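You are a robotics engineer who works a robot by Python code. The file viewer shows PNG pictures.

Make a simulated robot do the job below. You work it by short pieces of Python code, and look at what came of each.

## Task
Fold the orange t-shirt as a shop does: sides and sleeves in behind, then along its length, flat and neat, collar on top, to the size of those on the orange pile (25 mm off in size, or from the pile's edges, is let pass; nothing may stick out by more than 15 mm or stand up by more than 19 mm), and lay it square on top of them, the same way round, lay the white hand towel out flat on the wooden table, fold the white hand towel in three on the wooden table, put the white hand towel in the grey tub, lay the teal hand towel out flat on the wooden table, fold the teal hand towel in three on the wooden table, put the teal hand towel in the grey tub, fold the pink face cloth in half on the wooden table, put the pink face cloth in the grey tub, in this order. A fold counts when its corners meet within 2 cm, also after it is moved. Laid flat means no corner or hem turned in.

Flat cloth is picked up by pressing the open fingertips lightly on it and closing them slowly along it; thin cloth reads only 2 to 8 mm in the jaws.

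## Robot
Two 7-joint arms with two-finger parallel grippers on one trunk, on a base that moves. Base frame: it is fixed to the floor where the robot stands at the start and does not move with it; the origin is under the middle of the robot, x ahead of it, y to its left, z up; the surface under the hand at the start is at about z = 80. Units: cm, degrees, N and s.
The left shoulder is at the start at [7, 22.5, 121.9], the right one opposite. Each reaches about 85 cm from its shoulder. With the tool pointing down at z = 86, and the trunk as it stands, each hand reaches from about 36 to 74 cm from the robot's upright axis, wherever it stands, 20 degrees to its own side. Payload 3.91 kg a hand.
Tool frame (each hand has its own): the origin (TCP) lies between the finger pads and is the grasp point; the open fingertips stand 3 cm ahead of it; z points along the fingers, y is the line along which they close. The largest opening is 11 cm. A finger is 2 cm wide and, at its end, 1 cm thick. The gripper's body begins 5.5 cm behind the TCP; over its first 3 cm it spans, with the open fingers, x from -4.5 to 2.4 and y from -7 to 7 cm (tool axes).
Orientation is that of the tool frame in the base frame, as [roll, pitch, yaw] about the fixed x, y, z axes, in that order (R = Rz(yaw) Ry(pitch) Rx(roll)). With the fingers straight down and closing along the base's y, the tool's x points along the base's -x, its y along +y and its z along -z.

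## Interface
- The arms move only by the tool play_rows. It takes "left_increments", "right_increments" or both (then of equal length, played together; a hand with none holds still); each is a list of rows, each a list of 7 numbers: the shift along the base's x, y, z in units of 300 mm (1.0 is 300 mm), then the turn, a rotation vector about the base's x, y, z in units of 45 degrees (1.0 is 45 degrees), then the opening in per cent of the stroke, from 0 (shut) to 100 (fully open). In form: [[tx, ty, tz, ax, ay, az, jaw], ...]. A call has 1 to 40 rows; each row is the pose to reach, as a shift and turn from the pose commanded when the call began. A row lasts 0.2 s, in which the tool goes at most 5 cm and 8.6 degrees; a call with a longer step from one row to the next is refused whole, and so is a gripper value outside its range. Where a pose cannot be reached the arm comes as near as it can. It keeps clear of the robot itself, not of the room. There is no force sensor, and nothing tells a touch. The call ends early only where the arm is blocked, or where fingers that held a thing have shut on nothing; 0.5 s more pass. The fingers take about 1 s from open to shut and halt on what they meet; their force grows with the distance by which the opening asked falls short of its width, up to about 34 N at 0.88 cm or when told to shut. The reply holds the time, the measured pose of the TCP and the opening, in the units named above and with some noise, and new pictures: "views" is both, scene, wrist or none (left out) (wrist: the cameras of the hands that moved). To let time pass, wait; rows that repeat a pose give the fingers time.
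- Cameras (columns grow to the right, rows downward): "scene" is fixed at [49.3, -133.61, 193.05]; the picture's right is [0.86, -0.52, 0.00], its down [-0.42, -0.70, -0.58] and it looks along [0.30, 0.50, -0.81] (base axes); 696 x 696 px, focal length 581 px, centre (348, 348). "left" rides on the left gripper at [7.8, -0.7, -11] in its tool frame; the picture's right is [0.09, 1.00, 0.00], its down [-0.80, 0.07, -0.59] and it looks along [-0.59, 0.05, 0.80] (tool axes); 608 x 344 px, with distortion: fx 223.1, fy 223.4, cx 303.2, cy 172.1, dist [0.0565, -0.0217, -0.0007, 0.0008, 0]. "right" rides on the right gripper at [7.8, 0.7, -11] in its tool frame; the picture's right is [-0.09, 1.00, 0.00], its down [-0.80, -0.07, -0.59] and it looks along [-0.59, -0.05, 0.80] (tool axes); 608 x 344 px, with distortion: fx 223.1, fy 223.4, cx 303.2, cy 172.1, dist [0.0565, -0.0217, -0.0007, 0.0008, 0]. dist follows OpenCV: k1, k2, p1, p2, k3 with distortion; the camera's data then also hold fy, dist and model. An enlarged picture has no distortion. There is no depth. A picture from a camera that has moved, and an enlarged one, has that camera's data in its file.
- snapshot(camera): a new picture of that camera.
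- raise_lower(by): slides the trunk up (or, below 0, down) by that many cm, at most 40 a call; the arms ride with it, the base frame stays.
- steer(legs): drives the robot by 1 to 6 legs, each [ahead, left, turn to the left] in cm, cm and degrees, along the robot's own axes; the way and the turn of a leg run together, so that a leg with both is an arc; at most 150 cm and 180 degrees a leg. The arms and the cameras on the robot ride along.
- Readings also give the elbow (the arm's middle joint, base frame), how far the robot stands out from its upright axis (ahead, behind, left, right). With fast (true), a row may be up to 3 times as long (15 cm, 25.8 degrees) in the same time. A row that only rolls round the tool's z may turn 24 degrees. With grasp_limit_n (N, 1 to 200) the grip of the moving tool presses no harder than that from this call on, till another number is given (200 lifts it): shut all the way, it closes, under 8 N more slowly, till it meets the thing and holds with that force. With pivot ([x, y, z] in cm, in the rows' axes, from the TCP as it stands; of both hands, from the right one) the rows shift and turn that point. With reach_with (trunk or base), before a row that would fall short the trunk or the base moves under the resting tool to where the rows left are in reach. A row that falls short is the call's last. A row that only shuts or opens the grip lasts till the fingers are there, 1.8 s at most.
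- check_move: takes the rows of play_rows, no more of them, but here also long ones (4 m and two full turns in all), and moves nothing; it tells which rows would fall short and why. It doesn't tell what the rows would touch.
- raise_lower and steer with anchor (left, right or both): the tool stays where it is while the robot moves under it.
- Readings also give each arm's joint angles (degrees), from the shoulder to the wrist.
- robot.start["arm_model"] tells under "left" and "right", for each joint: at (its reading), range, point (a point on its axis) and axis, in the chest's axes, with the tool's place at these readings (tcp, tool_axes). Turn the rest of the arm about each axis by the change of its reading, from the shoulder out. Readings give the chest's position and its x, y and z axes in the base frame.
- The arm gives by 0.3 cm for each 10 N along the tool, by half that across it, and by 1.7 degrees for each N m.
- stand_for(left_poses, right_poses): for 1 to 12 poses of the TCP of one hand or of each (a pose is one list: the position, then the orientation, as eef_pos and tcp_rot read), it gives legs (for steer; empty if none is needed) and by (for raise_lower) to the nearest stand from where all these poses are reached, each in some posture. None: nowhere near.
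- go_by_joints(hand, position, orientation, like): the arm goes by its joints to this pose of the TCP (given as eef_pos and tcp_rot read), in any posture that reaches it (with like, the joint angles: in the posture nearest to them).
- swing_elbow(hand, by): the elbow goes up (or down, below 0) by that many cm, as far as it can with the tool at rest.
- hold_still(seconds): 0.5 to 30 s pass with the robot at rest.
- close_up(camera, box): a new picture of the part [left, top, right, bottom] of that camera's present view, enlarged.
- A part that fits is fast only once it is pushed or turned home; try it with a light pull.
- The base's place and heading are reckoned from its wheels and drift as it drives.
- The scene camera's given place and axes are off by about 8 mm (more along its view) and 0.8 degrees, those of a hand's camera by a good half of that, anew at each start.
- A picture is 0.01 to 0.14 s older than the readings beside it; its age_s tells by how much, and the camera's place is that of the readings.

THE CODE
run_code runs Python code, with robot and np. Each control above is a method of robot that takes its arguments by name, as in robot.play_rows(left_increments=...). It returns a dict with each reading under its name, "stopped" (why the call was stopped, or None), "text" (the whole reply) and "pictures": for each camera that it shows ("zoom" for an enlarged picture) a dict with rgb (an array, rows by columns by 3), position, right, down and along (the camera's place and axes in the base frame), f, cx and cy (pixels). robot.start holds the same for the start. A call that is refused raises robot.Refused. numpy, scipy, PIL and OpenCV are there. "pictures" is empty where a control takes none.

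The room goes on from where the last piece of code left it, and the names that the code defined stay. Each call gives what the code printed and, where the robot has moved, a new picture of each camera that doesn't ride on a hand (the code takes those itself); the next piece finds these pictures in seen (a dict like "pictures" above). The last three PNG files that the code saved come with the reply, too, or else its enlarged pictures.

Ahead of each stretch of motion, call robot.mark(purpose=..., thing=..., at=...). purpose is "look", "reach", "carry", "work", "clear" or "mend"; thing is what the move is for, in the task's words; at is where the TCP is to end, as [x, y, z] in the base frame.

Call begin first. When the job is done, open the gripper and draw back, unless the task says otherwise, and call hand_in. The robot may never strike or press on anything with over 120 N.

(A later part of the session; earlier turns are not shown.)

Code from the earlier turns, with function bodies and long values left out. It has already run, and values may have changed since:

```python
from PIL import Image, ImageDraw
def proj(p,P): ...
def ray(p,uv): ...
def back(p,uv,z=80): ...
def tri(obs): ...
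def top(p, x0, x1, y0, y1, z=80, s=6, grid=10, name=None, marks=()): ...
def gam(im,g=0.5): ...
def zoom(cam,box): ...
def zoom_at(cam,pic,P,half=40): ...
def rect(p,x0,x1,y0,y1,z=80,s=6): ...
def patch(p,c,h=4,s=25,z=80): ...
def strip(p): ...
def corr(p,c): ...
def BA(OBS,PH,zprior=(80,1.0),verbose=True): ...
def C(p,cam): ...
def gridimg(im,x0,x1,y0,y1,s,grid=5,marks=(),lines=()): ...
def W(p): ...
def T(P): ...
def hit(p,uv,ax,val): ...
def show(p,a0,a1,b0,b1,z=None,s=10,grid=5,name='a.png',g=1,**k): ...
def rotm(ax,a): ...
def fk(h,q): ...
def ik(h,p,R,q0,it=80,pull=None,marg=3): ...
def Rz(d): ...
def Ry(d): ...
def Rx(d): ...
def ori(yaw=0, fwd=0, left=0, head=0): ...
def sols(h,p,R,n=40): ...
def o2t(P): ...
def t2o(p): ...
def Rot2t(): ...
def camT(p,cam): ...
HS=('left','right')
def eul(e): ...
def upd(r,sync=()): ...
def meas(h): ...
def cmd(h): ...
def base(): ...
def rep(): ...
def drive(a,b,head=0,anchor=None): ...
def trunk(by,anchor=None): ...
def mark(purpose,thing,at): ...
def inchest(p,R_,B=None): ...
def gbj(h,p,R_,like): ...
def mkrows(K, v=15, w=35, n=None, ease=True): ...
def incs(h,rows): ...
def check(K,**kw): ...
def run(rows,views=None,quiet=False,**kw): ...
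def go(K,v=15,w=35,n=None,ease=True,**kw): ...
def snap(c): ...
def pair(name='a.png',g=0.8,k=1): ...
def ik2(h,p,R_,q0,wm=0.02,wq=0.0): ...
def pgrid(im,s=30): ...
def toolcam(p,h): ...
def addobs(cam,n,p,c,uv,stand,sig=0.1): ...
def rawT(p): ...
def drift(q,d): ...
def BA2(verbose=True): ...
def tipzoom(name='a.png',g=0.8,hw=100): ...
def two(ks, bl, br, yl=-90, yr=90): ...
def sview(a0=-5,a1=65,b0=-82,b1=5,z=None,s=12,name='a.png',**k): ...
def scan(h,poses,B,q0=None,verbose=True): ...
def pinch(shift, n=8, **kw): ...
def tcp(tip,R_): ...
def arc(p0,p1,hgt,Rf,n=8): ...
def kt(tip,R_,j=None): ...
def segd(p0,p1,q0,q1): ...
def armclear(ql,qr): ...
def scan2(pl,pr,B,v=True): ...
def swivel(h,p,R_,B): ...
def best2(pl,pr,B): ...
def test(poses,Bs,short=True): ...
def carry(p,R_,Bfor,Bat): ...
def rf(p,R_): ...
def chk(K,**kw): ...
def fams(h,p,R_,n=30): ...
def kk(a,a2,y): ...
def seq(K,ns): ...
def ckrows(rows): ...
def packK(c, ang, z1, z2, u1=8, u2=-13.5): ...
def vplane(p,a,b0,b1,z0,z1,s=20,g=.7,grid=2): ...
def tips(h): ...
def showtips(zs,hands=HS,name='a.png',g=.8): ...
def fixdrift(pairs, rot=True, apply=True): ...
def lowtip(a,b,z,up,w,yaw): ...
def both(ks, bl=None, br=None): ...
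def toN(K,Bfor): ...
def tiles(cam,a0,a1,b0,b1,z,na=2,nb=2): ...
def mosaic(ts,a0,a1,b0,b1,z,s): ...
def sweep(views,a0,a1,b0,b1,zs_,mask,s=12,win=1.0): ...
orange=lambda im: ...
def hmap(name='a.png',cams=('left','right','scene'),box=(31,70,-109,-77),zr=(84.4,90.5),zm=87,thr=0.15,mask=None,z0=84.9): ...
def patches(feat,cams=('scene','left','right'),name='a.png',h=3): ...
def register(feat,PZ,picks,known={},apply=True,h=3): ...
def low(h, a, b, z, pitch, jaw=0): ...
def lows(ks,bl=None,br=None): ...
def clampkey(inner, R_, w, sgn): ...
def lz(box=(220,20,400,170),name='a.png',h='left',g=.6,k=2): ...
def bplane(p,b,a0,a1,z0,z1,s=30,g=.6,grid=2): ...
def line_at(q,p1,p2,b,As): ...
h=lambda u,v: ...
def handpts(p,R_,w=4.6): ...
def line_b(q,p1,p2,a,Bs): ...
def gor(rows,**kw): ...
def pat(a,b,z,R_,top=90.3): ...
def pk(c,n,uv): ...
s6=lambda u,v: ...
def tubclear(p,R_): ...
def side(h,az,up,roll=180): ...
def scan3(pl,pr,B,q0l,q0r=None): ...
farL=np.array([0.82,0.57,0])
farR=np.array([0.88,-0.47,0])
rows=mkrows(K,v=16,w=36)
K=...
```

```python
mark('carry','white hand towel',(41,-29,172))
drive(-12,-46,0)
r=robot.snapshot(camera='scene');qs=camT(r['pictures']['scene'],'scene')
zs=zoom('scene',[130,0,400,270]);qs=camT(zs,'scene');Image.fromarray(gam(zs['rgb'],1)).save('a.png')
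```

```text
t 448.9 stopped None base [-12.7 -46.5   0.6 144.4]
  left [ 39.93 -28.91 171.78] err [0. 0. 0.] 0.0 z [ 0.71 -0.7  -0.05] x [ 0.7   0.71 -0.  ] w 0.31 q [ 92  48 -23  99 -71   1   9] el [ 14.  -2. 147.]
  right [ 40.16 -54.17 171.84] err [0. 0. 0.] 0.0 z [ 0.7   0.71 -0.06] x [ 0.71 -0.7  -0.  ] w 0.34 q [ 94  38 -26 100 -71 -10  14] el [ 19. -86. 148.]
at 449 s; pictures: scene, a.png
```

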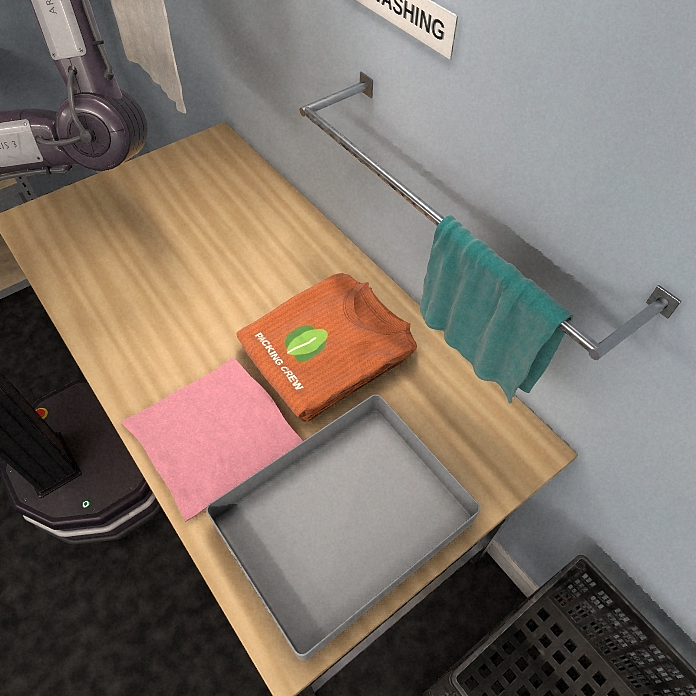

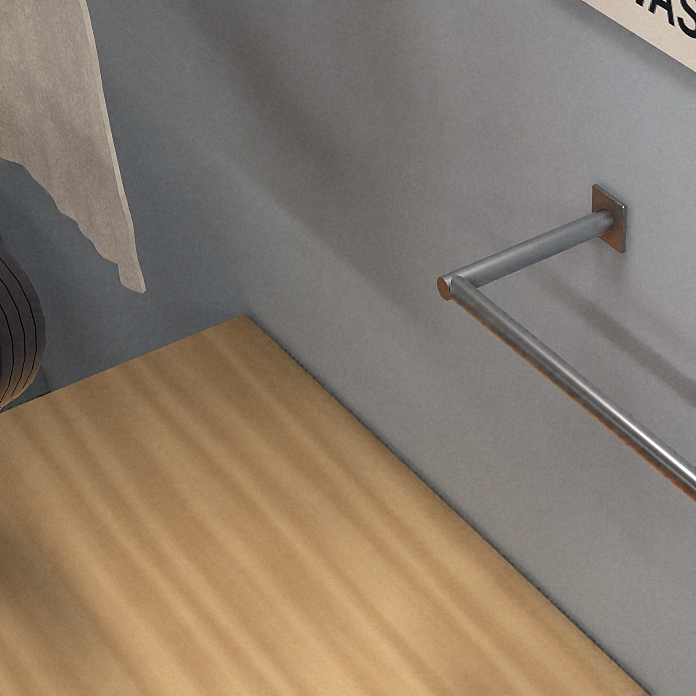

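```python
print([hit(qs,(142,292),1,b).round(1) for b in(-54,-55.3,-56.5)])
for hh in HS:
    p,R_=meas(hh);print(p+3*R_[:,2])
BC=-41.0;HW=10.6
def hold(ks,bc=None,hw=None):
    bc=BC if bc is None else bc;hw=HW if hw is None else hw
    return {hh:[kt((k[0],bc+s*hw,k[1]),side(hh,k[2],k[3],90),k[4] if len(k)>4 else None) for k in ks] for hh,s in(('left',1),('right',-1))}
def railclear(p,R_):
    P=handpts(p,R_);d=np.stack([np.maximum(0,np.maximum(59.5-P[:,0],P[:,0]-76)),np.maximum(0,P[:,1]+69.5),np.maximum(0,np.abs(P[:,2]-126.5)-1.2)],1)
    return round(float(np.linalg.norm(d,axis=1).min()),1)
K=hold([(52,156,40,-5),(62,138,34,-8),(62.5,131,33,-10),(56,126.5,36,-10),(47,116,40,-15),(37,103,45,-22)])
rows=mkrows(K,v=16,w=36);ckrows(rows);print(min(railclear(*r[:2]) for r in rows['right']))
B=[-30,-41,0,144.4]
K2=hold([(19,103,45,-22),(11,90,48,-32),(6.5,82,50,-42)])
scan3([k[:2] for k in K2['left']],[k[:2] for k in K2['right']],B,[30,40,-40,100,-20,10,-50])
```

```text
[array([ 43.1, -54. , 124.1]), array([ 42.6, -55.3, 124.9]), array([ 42.2, -56.5, 125.7])]
[ 42.06680749 -31.00707204 171.62299309]
[ 42.25139243 -52.03083685 171.66208088]
28 every row is in reach
4.7
  L [  3  54 -44 106  -4   1 -51] 0.0 38 R [  2  54 -44 105  -4   2 -51] 0.0 39 clear 23.3 el [-21.   5. 126.] [-21. -87. 126.]
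  L [ -2  49 -53  94  -1   3 -60] 0.0 50 R [ -2  49 -52  94  -2   4 -60] 0.0 50 clear 21.6 el [-23.   3. 123.] [-23. -85. 123.]
  L [ -1  43 -58  85  -3  -1 -65] 0.0 59 R [ -1  43 -58  85  -3   0 -64] 0.0 59 clear 19.1 el [-22.   1. 121.] [-22. -83. 121.]
at 451 s; pictures: scene
```

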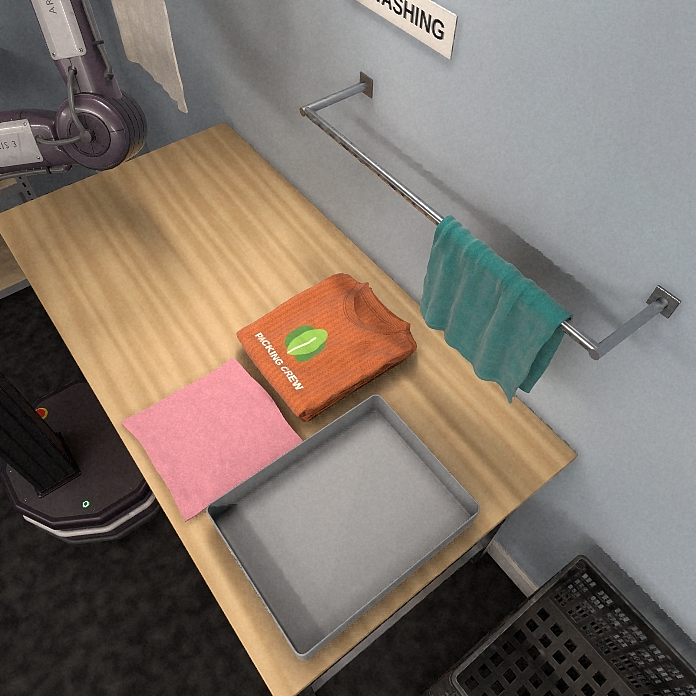

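```python
mark('carry','white hand towel',(5,-28.5,84))
K=hold([(52,155,40,-5),(61.5,137,34,-8),(62.5,129.5,33,-10),(56,125,36,-10),(47,115.5,40,-15),(37,103,45,-22)])
gor(mkrows(K,v=17,w=36))
sview(-5,75,-70,-10,s=10,name='a.png',g=1)
```

```text
27 every row is in reach
t 457.0 stopped None base [-12.7 -46.5   0.6 144.4]
  left [ 35.03 -28.63 104.11] err [-0.01 -0.19 -0.01] 0.4 z [ 0.66 -0.66 -0.37] x [ 0.71  0.71 -0.  ] w 0.31 q [  3  60 -45 104  -2   8 -47] el [ -4.   2. 128.]
  right [ 34.93 -53.71 104.1 ] err [-0.1  -0.14 -0.02] 0.4 z [ 0.66  0.66 -0.37] x [ 0.7  -0.71 -0.  ] w 0.34 q [ 13  52 -60 106   4  -4 -49] el [  0. -91. 125.]
at 457 s; pictures: scene, a.png
```

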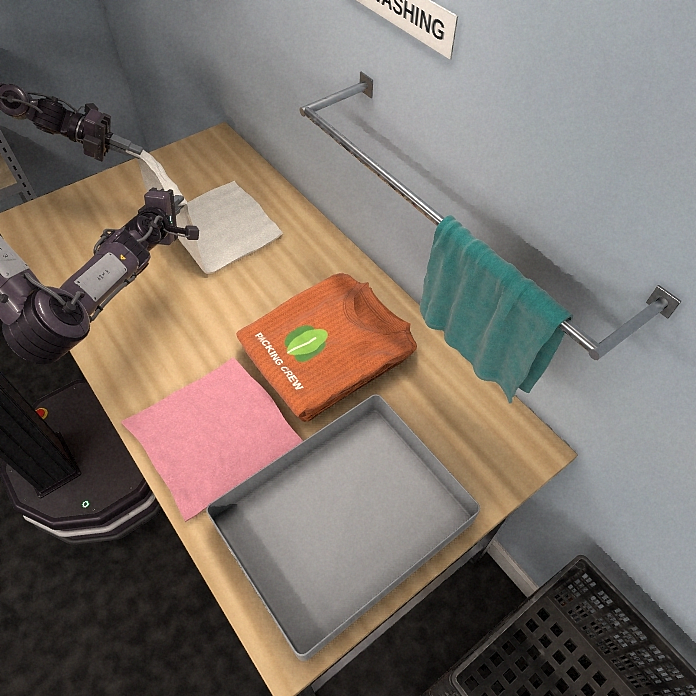

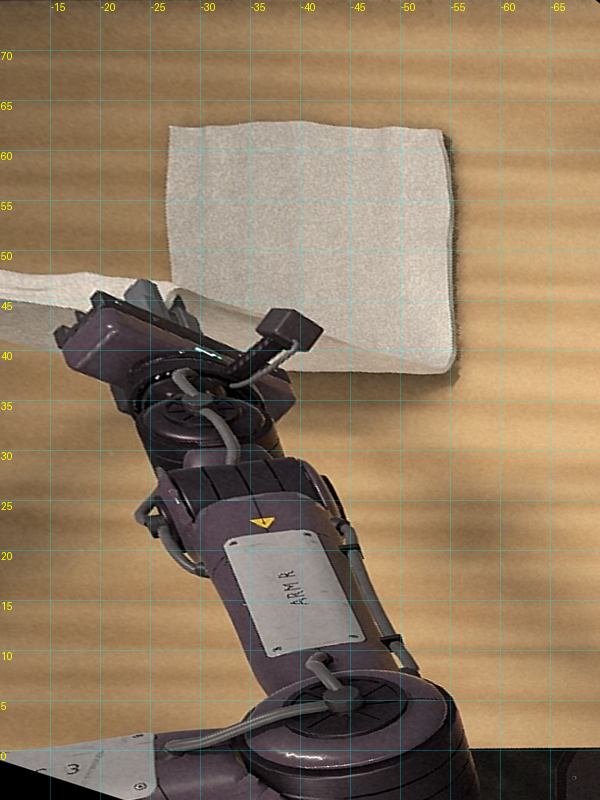

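```python
drive(-30.5,-46.5,0)
K=hold([(13,92,47,-31),(8.5,85,49,-39),(6.3,81.4,50,-43)])
rows=mkrows(K,v=14,w=30);print([round(handpts(*r[:2])[:,2].min(),1) for r in rows['left']]);gor(rows)
sview(-5,75,-70,-10,s=10,name='a.png',g=1);pair('b.png',k=1.6,g=1)
```

```text
t 459.5 stopped None base [-30.1 -46.5  -0.1 144.4]
  left [ 17.2  -28.99 104.13] err [0. 0. 0.] 0.0 z [ 0.65 -0.66 -0.37] x [0.71 0.7  0.  ] w 0.31 q [  3  60 -45 104  -2   8 -47] el [-21.   2. 128.]
  right [ 16.92 -54.1  104.13] err [0. 0. 0.] 0.0 z [ 0.66  0.65 -0.37] x [ 0.7  -0.71 -0.  ] w 0.34 q [ 13  52 -60 106   4  -4 -49] el [-18. -91. 125.]
[np.float64(99.0), np.float64(97.5), np.float64(95.5), np.float64(93.4), np.float64(91.4), np.float64(89.5), np.float64(87.7), np.float64(85.9), np.float64(84.0), np.float64(82.6), np.float64(82.1)]
11 every row is in reach
t 462.4 stopped None base [-30.1 -46.5  -0.1 144.4]
  left [  5.02 -28.78  83.53] err [ 0.13 -0.06  0.08] 0.8 z [ 0.48 -0.57 -0.67] x [ 0.77  0.64 -0.  ] w 0.31 q [  0  48 -58  83  -4   6 -62] el [-23.  -3. 123.]
  right [  4.95 -53.24  83.58] err [0.06 0.04 0.13] 0.6 z [ 0.48  0.56 -0.67] x [ 0.76 -0.65  0.  ] w 0.37 q [  7  39 -70  84   4  -6 -60] el [-20. -86. 120.]
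at 462 s; pictures: scene, a.png, b.png
```

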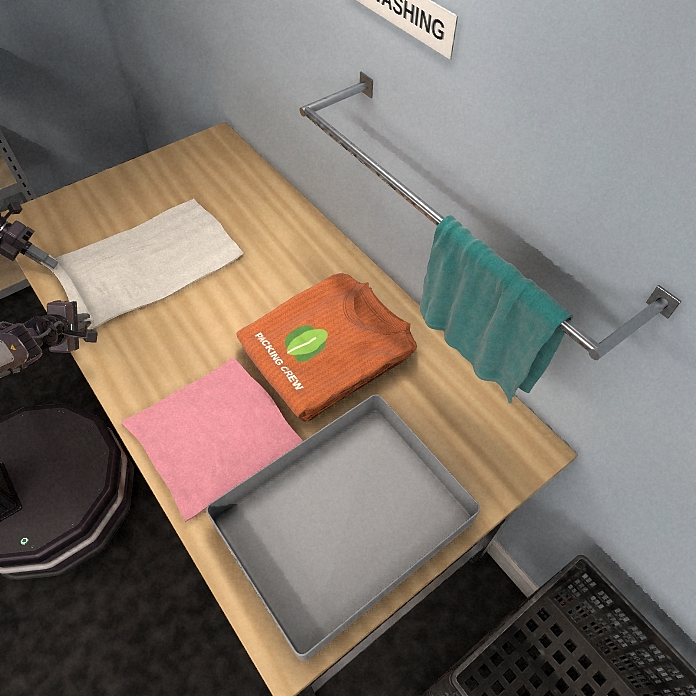

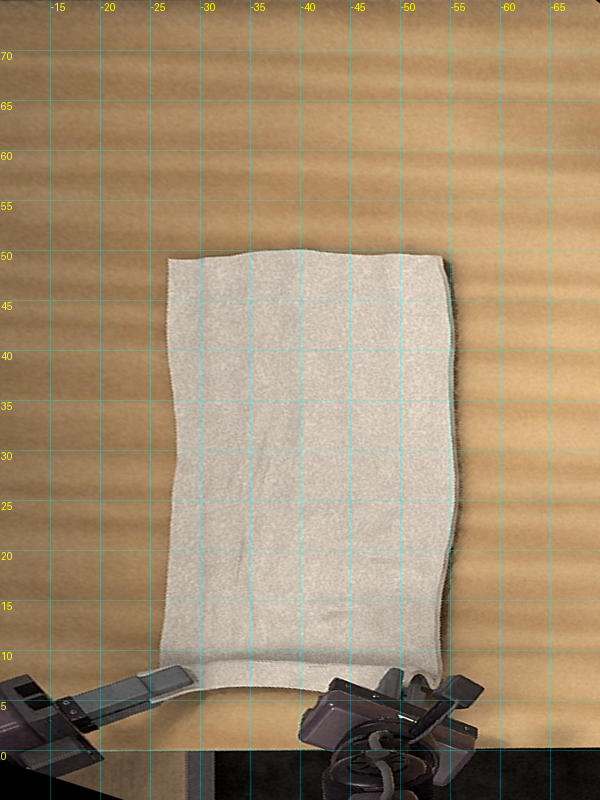

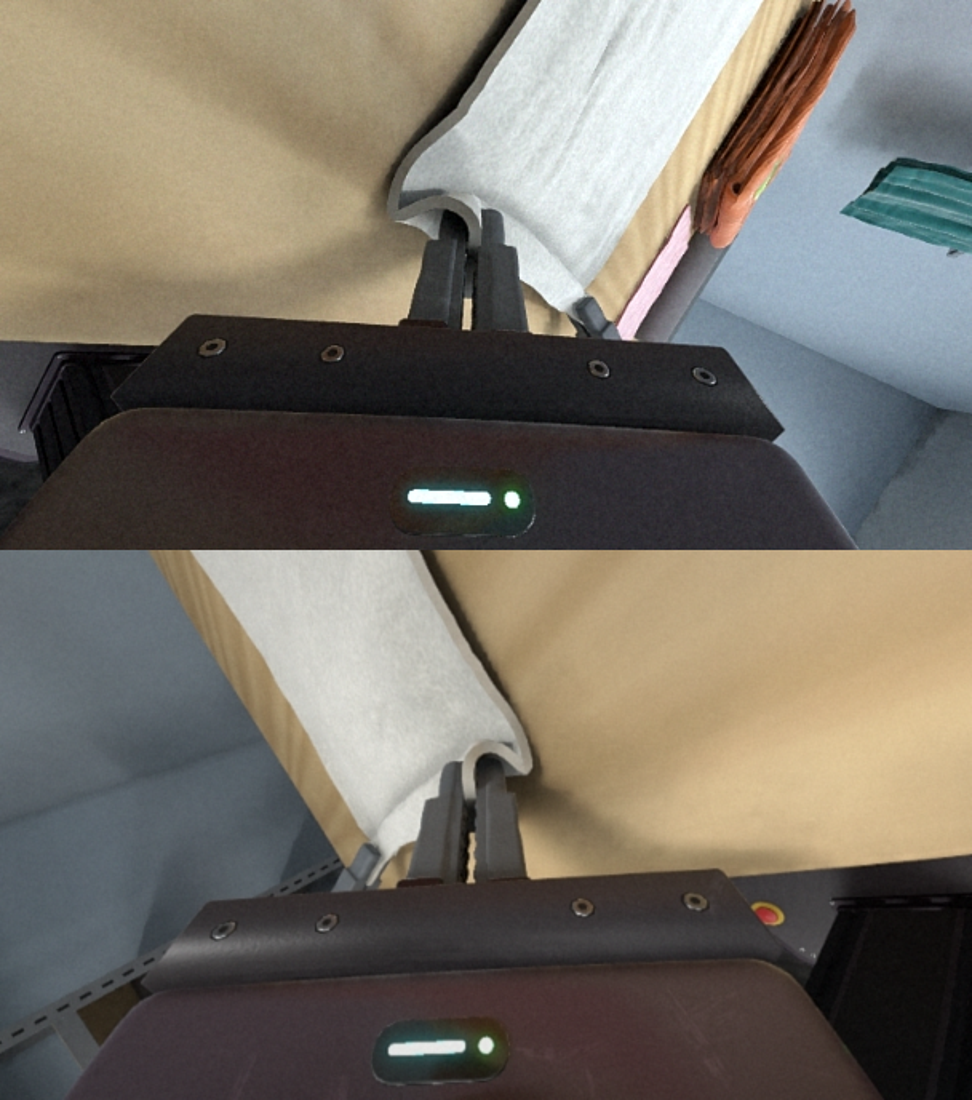

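```python
rep()
```

```text
t 462.4 stopped None base [-30.1 -46.5  -0.1 144.4]
  left [  5.02 -28.78  83.53] err [ 0.13 -0.06  0.08] 0.8 z [ 0.48 -0.57 -0.67] x [ 0.77  0.64 -0.  ] w 0.31 q [  0  48 -58  83  -4   6 -62] el [-23.  -3. 123.]
  right [  4.95 -53.24  83.58] err [0.06 0.04 0.13] 0.6 z [ 0.48  0.56 -0.67] x [ 0.76 -0.65  0.  ] w 0.37 q [  7  39 -70  84   4  -6 -60] el [-20. -86. 120.]
at 462 s; pictures: none, as the robot has not moved
```

```python
sview(-10,65,-70,-10,s=14,name='a.png')
pair('b.png',.7,2)
z=zoom('scene',[60,170,330,400]);Image.fromarray(z['rgb']).resize((1200,int(1200*z['rgb'].shape[0]/z['rgb'].shape[1]))).save('c.png')
```

```text
at 462 s; pictures: a.png, b.png, c.png
```

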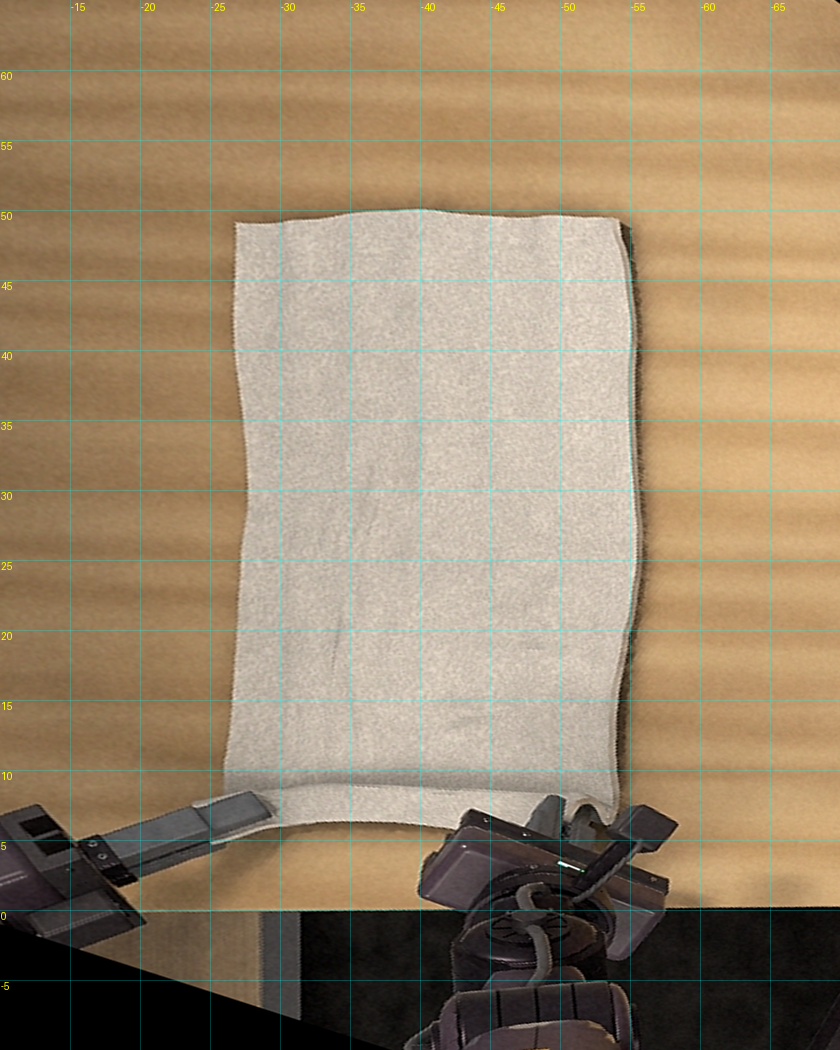

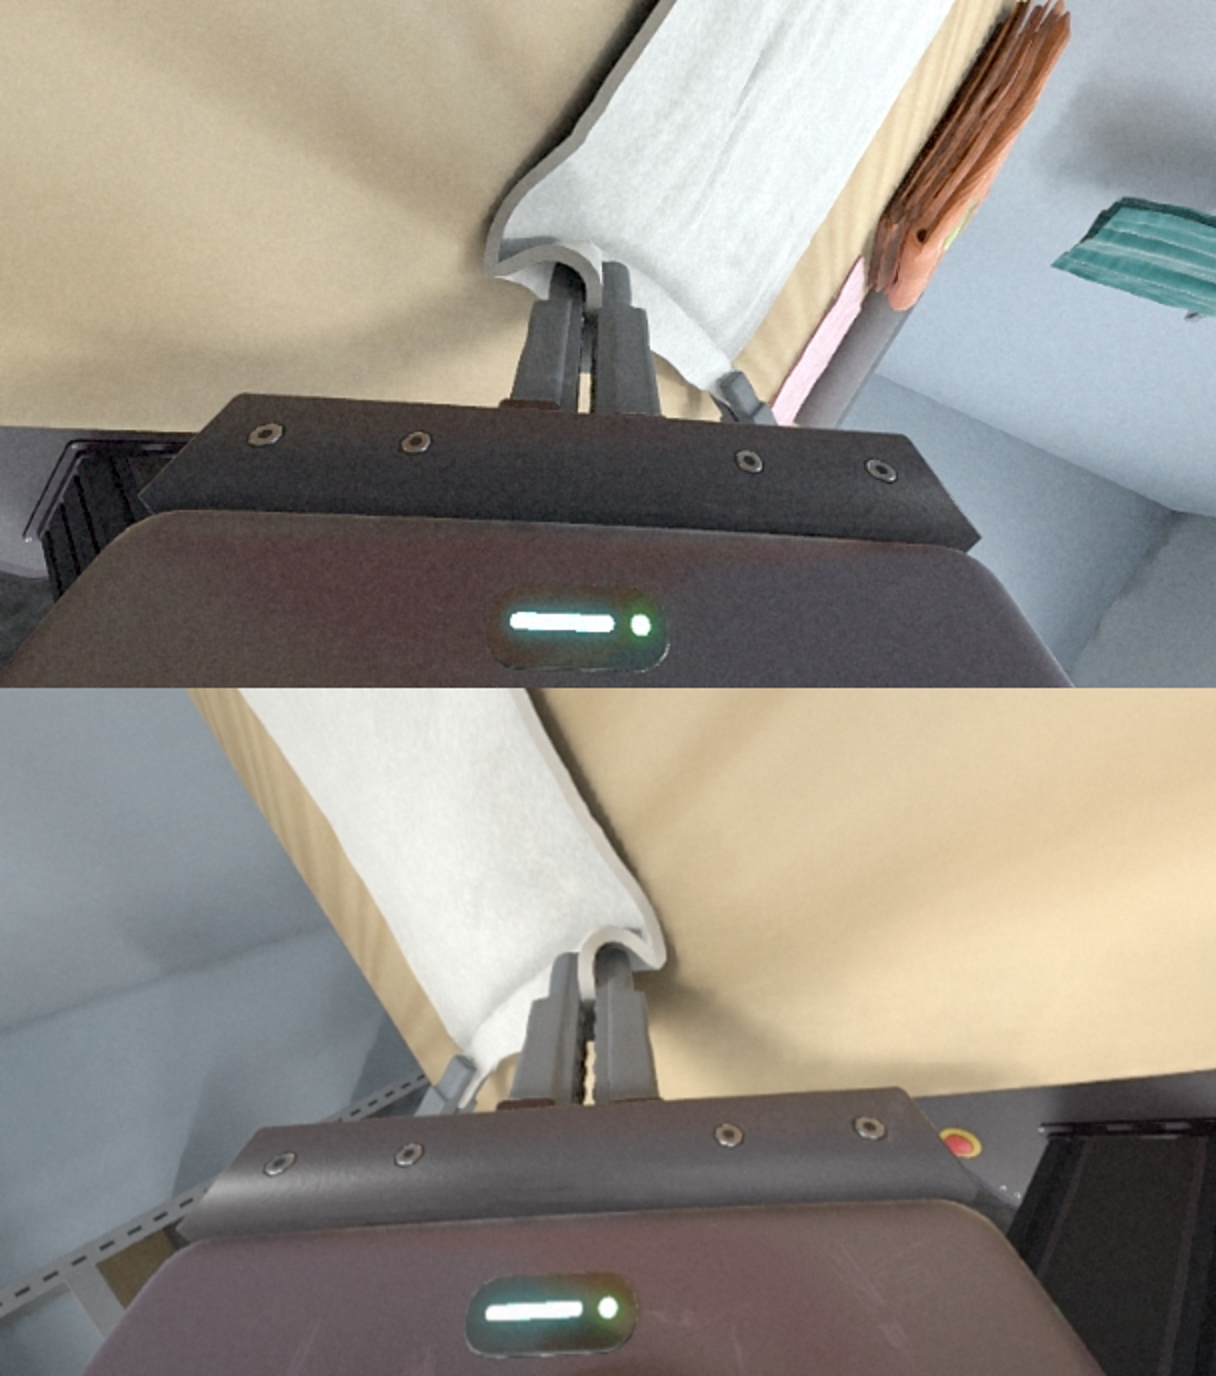

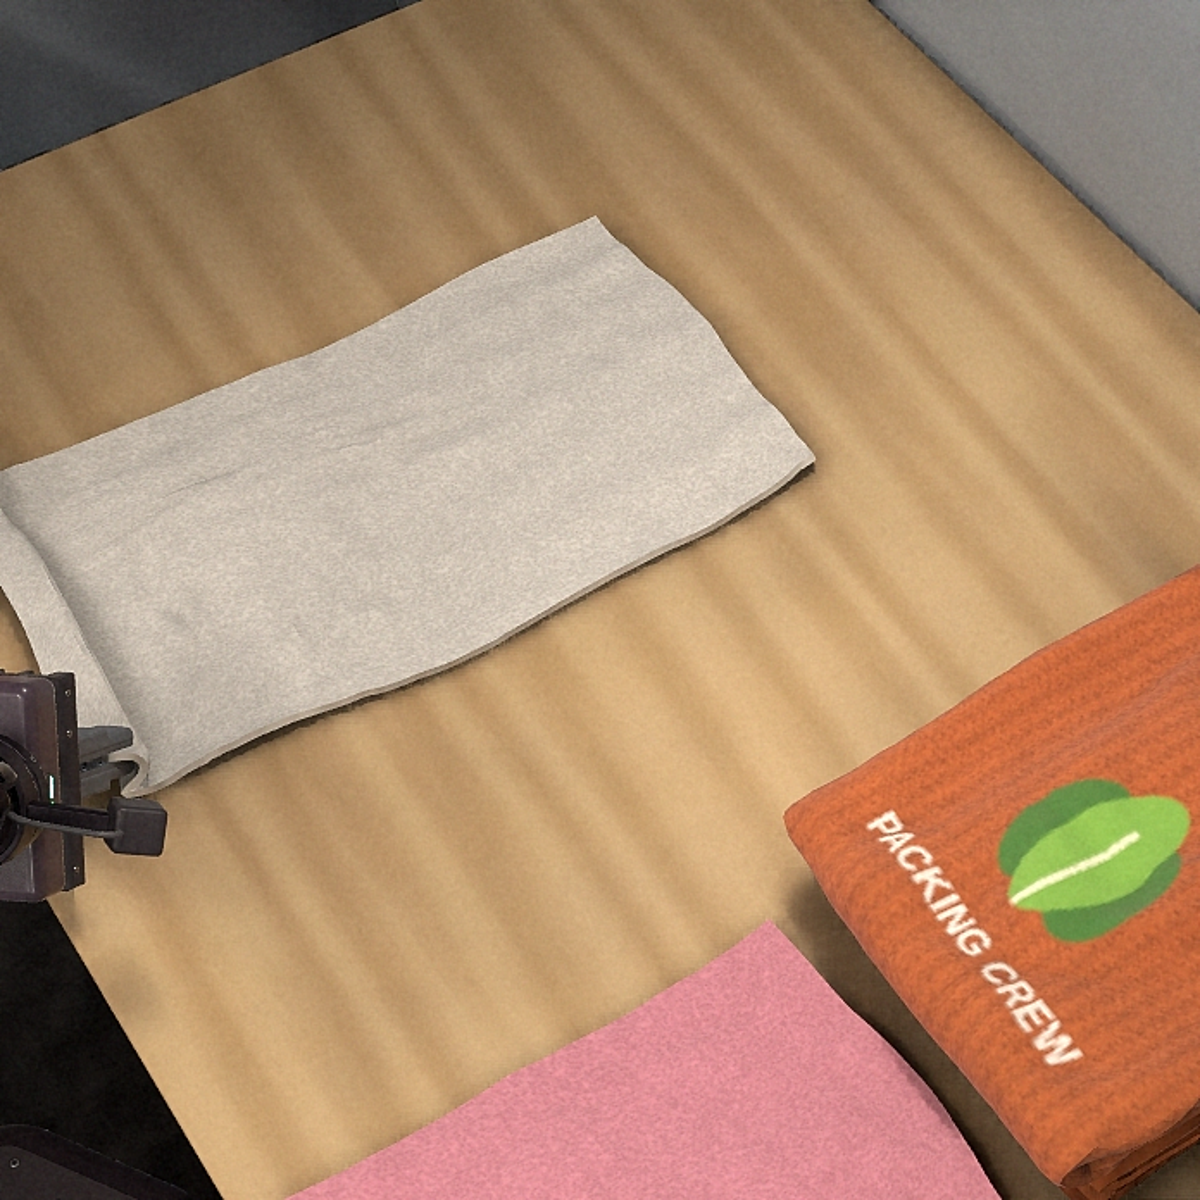

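```python
print(BC,HW,{hh:(cmd(hh)[0]+3*cmd(hh)[1][:,2]).round(2) for hh in HS})
mark('work','white hand towel',(1.2,-28.8,83.6))
K=hold([(4.6,82.3,50,-43),(2.7,81.6,50,-43)])
r=gor(mkrows(K,v=6))
sview(-10,60,-65,-15,s=16,name='a.png')
pair('b.png',.7,2)
```

```text
-41.0 10.6 {'left': array([  6.3, -30.4,  81.4]), 'right': array([  6.3, -51.6,  81.4])}
6 every row is in reach
t 463.9 stopped None base [-30.1 -46.5  -0.1 144.4]
  left [  1.29 -28.73  83.61] err [ 0.   -0.01 -0.04] 0.5 z [ 0.47 -0.57 -0.68] x [ 0.77  0.64 -0.  ] w 0.31 q [ -5  51 -58  87   0   5 -63] el [-24.  -2. 124.]
  right [  1.36 -53.25  83.65] err [0.07 0.03 0.  ] 0.3 z [ 0.47  0.56 -0.68] x [ 0.76 -0.64 -0.  ] w 0.34 q [  3  41 -72  88   8  -7 -62] el [-21. -87. 121.]
at 464 s; pictures: scene, a.png, b.png
```

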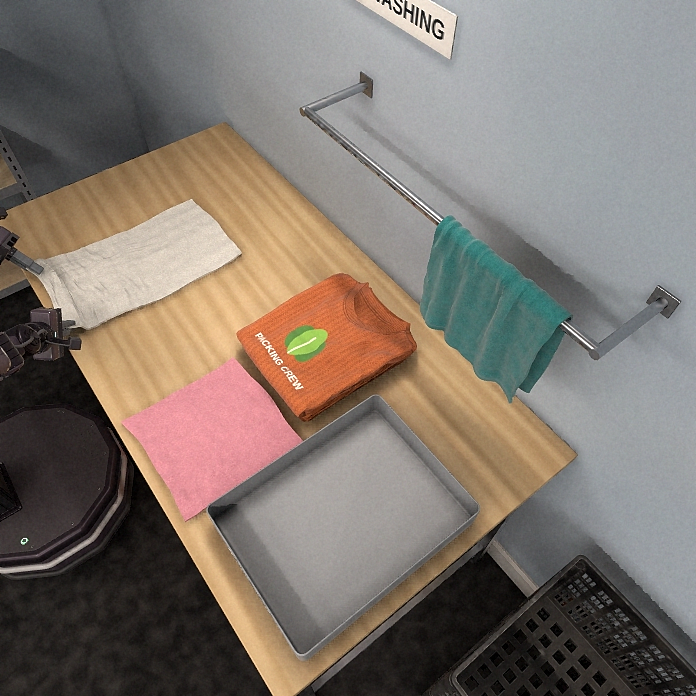

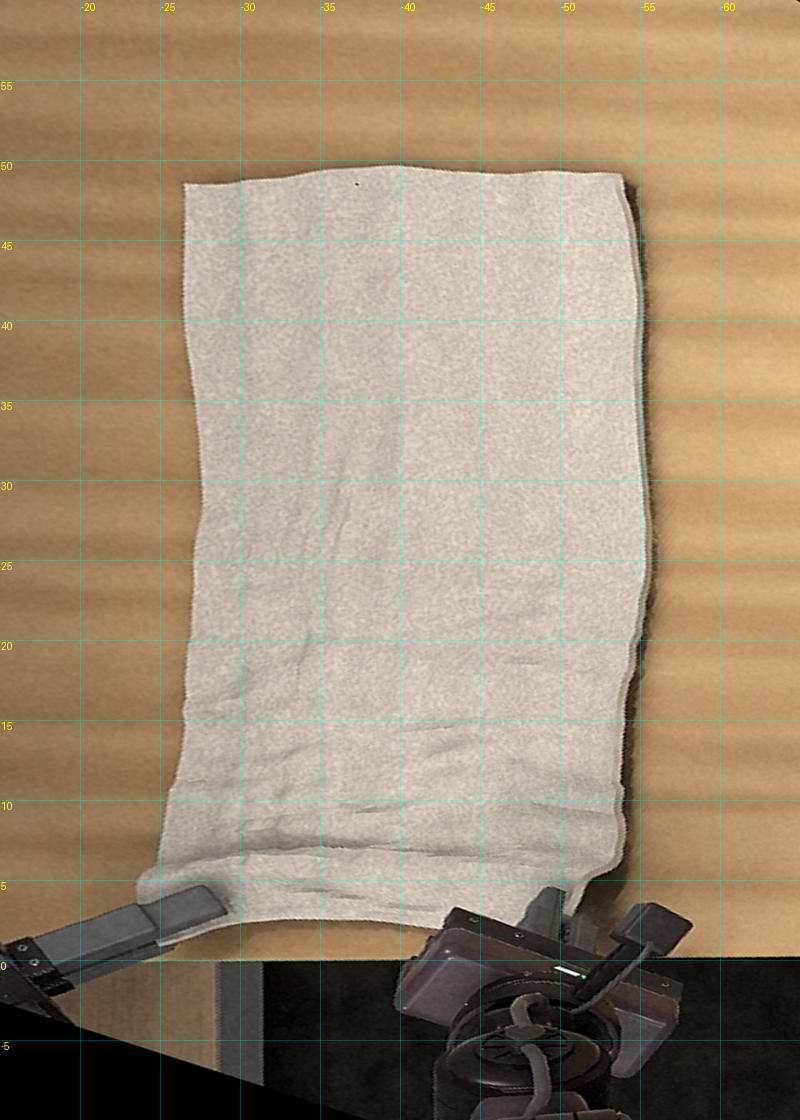

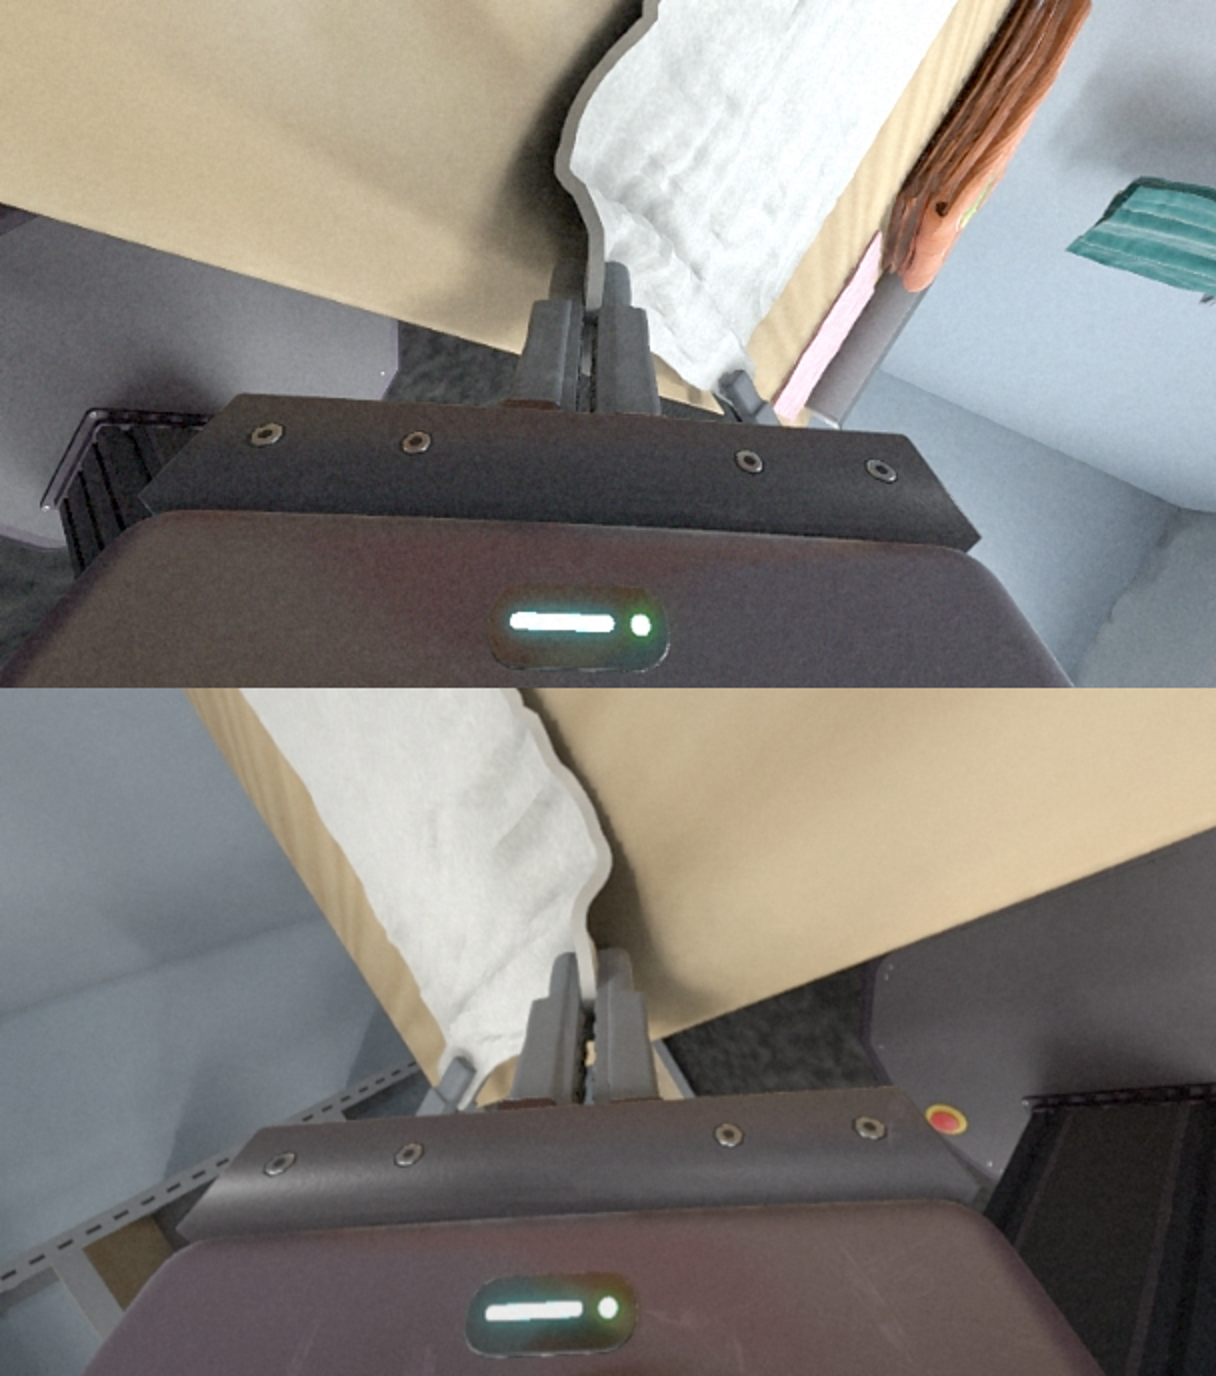

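```python
mark('clear','white hand towel',(0,-22,88))
K={}
for hh,s in(('left',1),('right',-1)):
    p,R_=cmd(hh);inner=p+3*R_[:,2]-s*R_[:,1]*0.15
    print(hh,(s*R_[:,1]).round(2))
    K[hh]=[clampkey(inner,R_,1.8,s),clampkey(inner+[0,s*0.3,0],R_,2.2,s),clampkey(inner+[-0.2,s*5.0,0.1],R_,2.6,s),clampkey(inner+[-0.6,s*7.0,2.0],R_,3.0,s)]
r=gor(seq(K,[2,2,5,2]))
sview(-10,60,-65,-15,s=16,name='a.png')
pair('b.png',.7,2)
```

```text
left [ 0.44 -0.52  0.73]
right [0.44 0.52 0.73]
11 every row is in reach
t 467.4 stopped None base [-30.1 -46.5  -0.1 144.4]
  left [  1.35 -22.45  86.61] err [ 0.07 -0.02 -0.02] 0.2 z [ 0.47 -0.56 -0.68] x [ 0.77  0.64 -0.  ] w 3.09 q [ -8  61 -55  92   0  10 -58] el [-24.   2. 128.]
  right [  1.47 -59.59  86.55] err [ 0.18 -0.02 -0.08] 0.3 z [ 0.47  0.56 -0.68] x [ 0.76 -0.64 -0.  ] w 3.06 q [  2  53 -69  95   6  -4 -58] el [-22. -92. 125.]
at 467 s; pictures: scene, a.png, b.png
```

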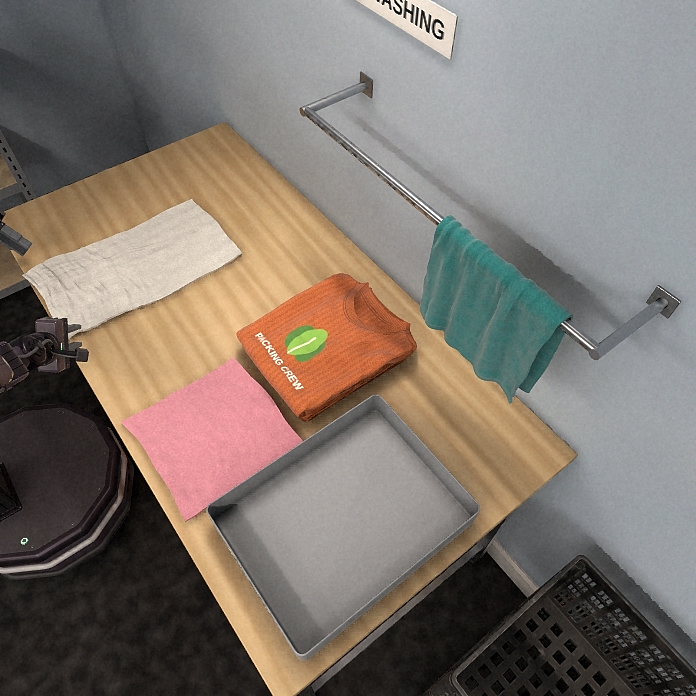

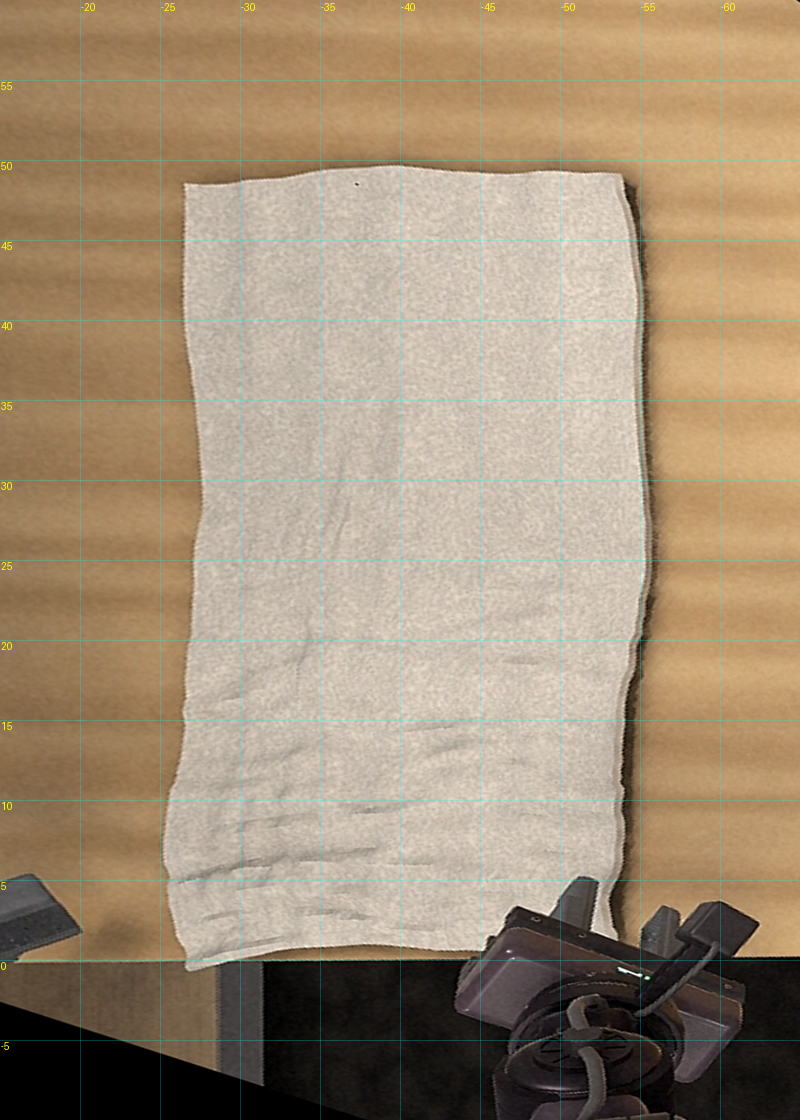

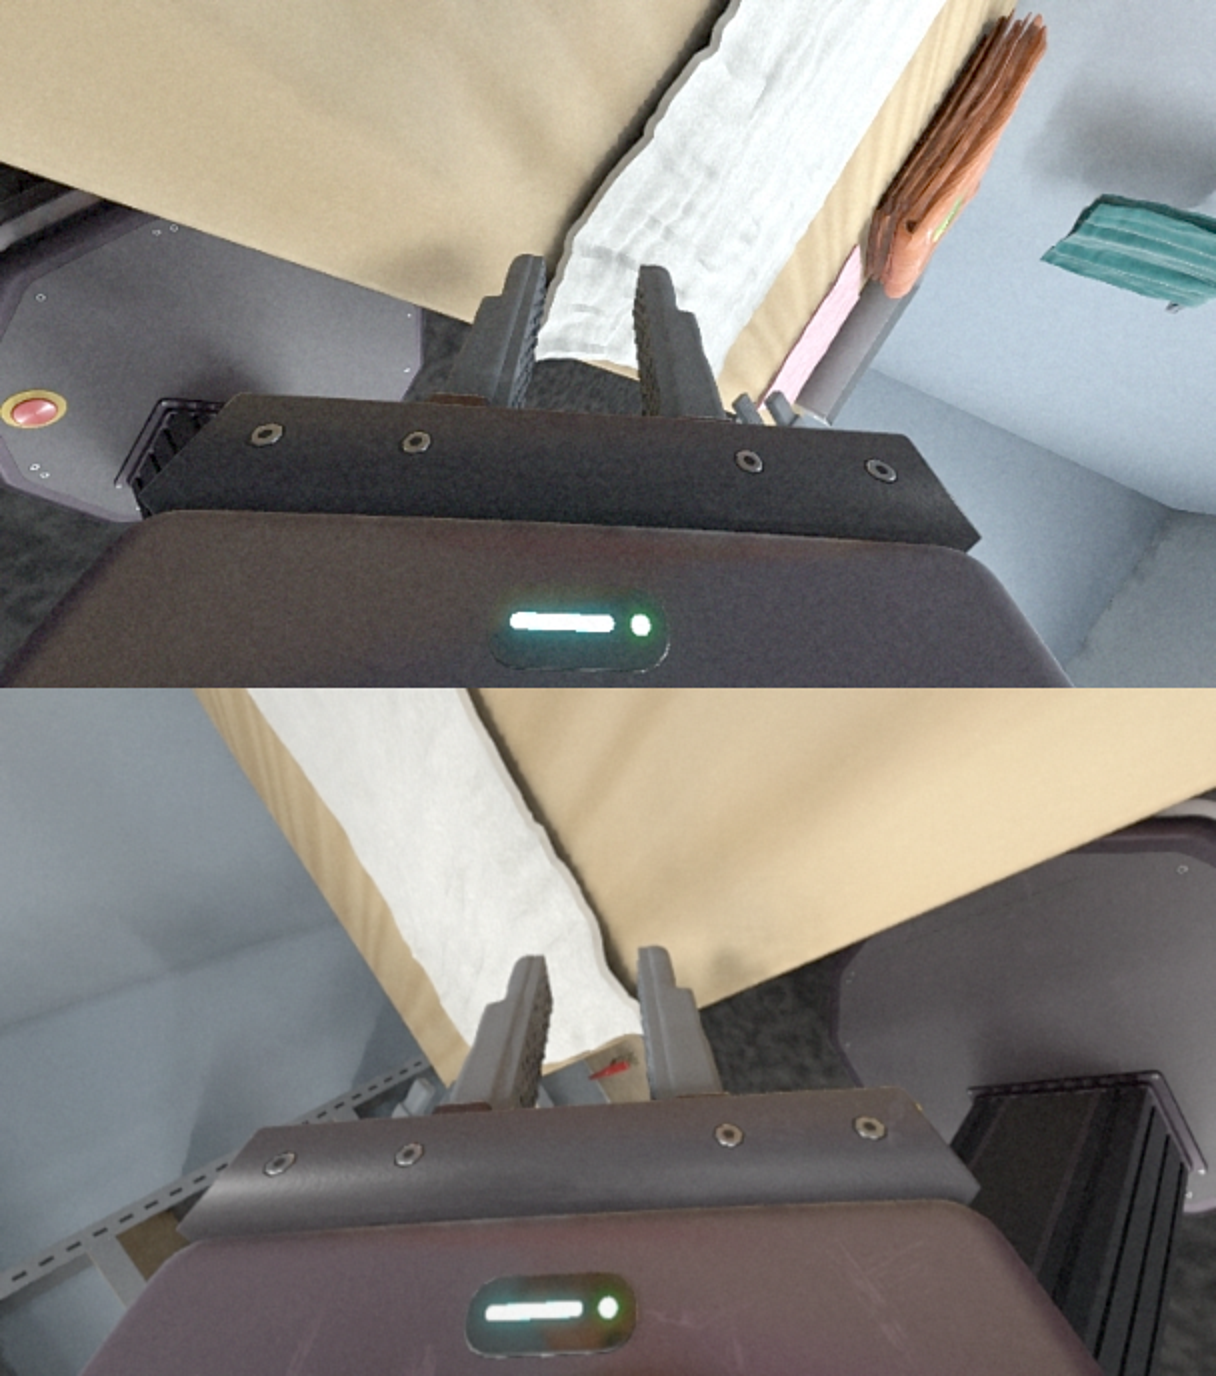

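```python
zs=zoom('scene',[0,200,170,380]);q=showtips(zs,name='a.png');print(zs['rgb'].shape)
```

```text
left (-1, -1) [  1.3 -23.9  83.4] 80.5 220.7
left (-1, 1) [  2.8 -22.7  83.4] 95.9 200.7
left (1, -1) [  2.7 -25.5  85.7] 93.6 202.0
left (1, 1) [  4.2 -24.3  85.7] 109.2 181.8
right (-1, -1) [  2.8 -56.5  85.6] 274.7 505.0
right (-1, 1) [  4.3 -57.7  85.6] 306.1 506.6
right (1, -1) [  1.5 -58.1  83.4] 277.4 555.3
right (1, 1) [  2.9 -59.3  83.4] 308.7 557.0
(696, 696, 3)
at 467 s; pictures: a.png
```

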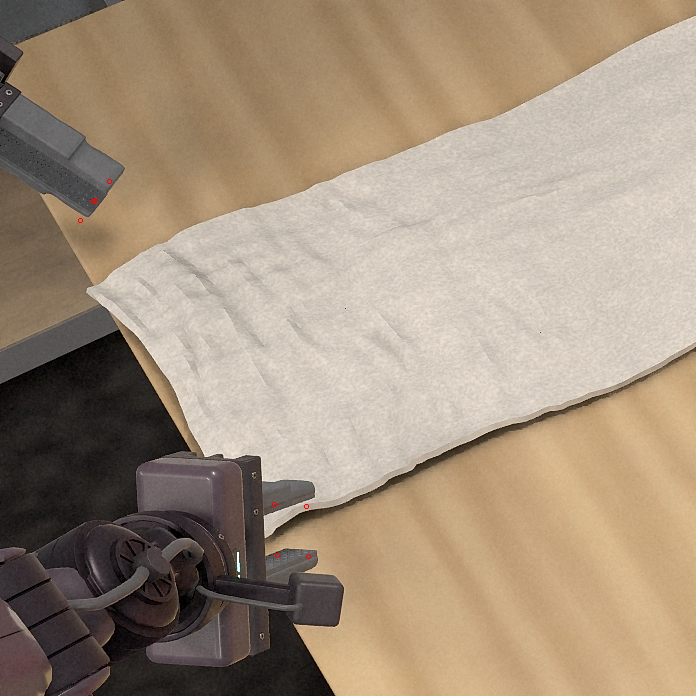

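```python
feat={'nl':(-0.5,-26.7,80.5),'pk':(30.2,-81.4,80.4),'pn':(1.9,-81.9,80.4),'nr':(0.3,-53.5,80.5)}
for c in HS:
    f=camT(snap(c),c);print(c,{n:proj(f,P).round() for n,P in feat.items()})
PZ=patches(feat,name='a.png')
z1=zoom('scene',[0,215,58,273]);showtips(z1,['left'],name='b.png');z2=zoom('scene',[45,305,103,363]);showtips(z2,['right'],name='c.png')
```

```text
left {'nl': array([258., 166.]), 'pk': array([429., 121.]), 'pn': array([377., 204.]), 'nr': array([348., 197.])}
right {'nl': array([250., 203.]), 'pk': array([-5.37927000e+06, -3.32052416e+08]), 'pn': array([ 1.10691274e+08, -6.57610760e+07]), 'nr': array([319., 166.])}
left (-1, -1) [  1.3 -23.9  83.4] 249.8 504.7
left (-1, 1) [  2.8 -22.7  83.4] 297.8 442.7
left (1, -1) [  2.7 -25.5  85.7] 290.5 446.7
left (1, 1) [  4.2 -24.3  85.7] 338.9 384.2
right (-1, -1) [  2.8 -56.5  85.6] 312.5 307.0
right (-1, 1) [  4.3 -57.7  85.6] 410.0 312.1
right (1, -1) [  1.5 -58.1  83.4] 320.9 463.3
right (1, 1) [  2.9 -59.3  83.4] 418.0 468.4
at 467 s; pictures: a.png, b.png, c.png
```

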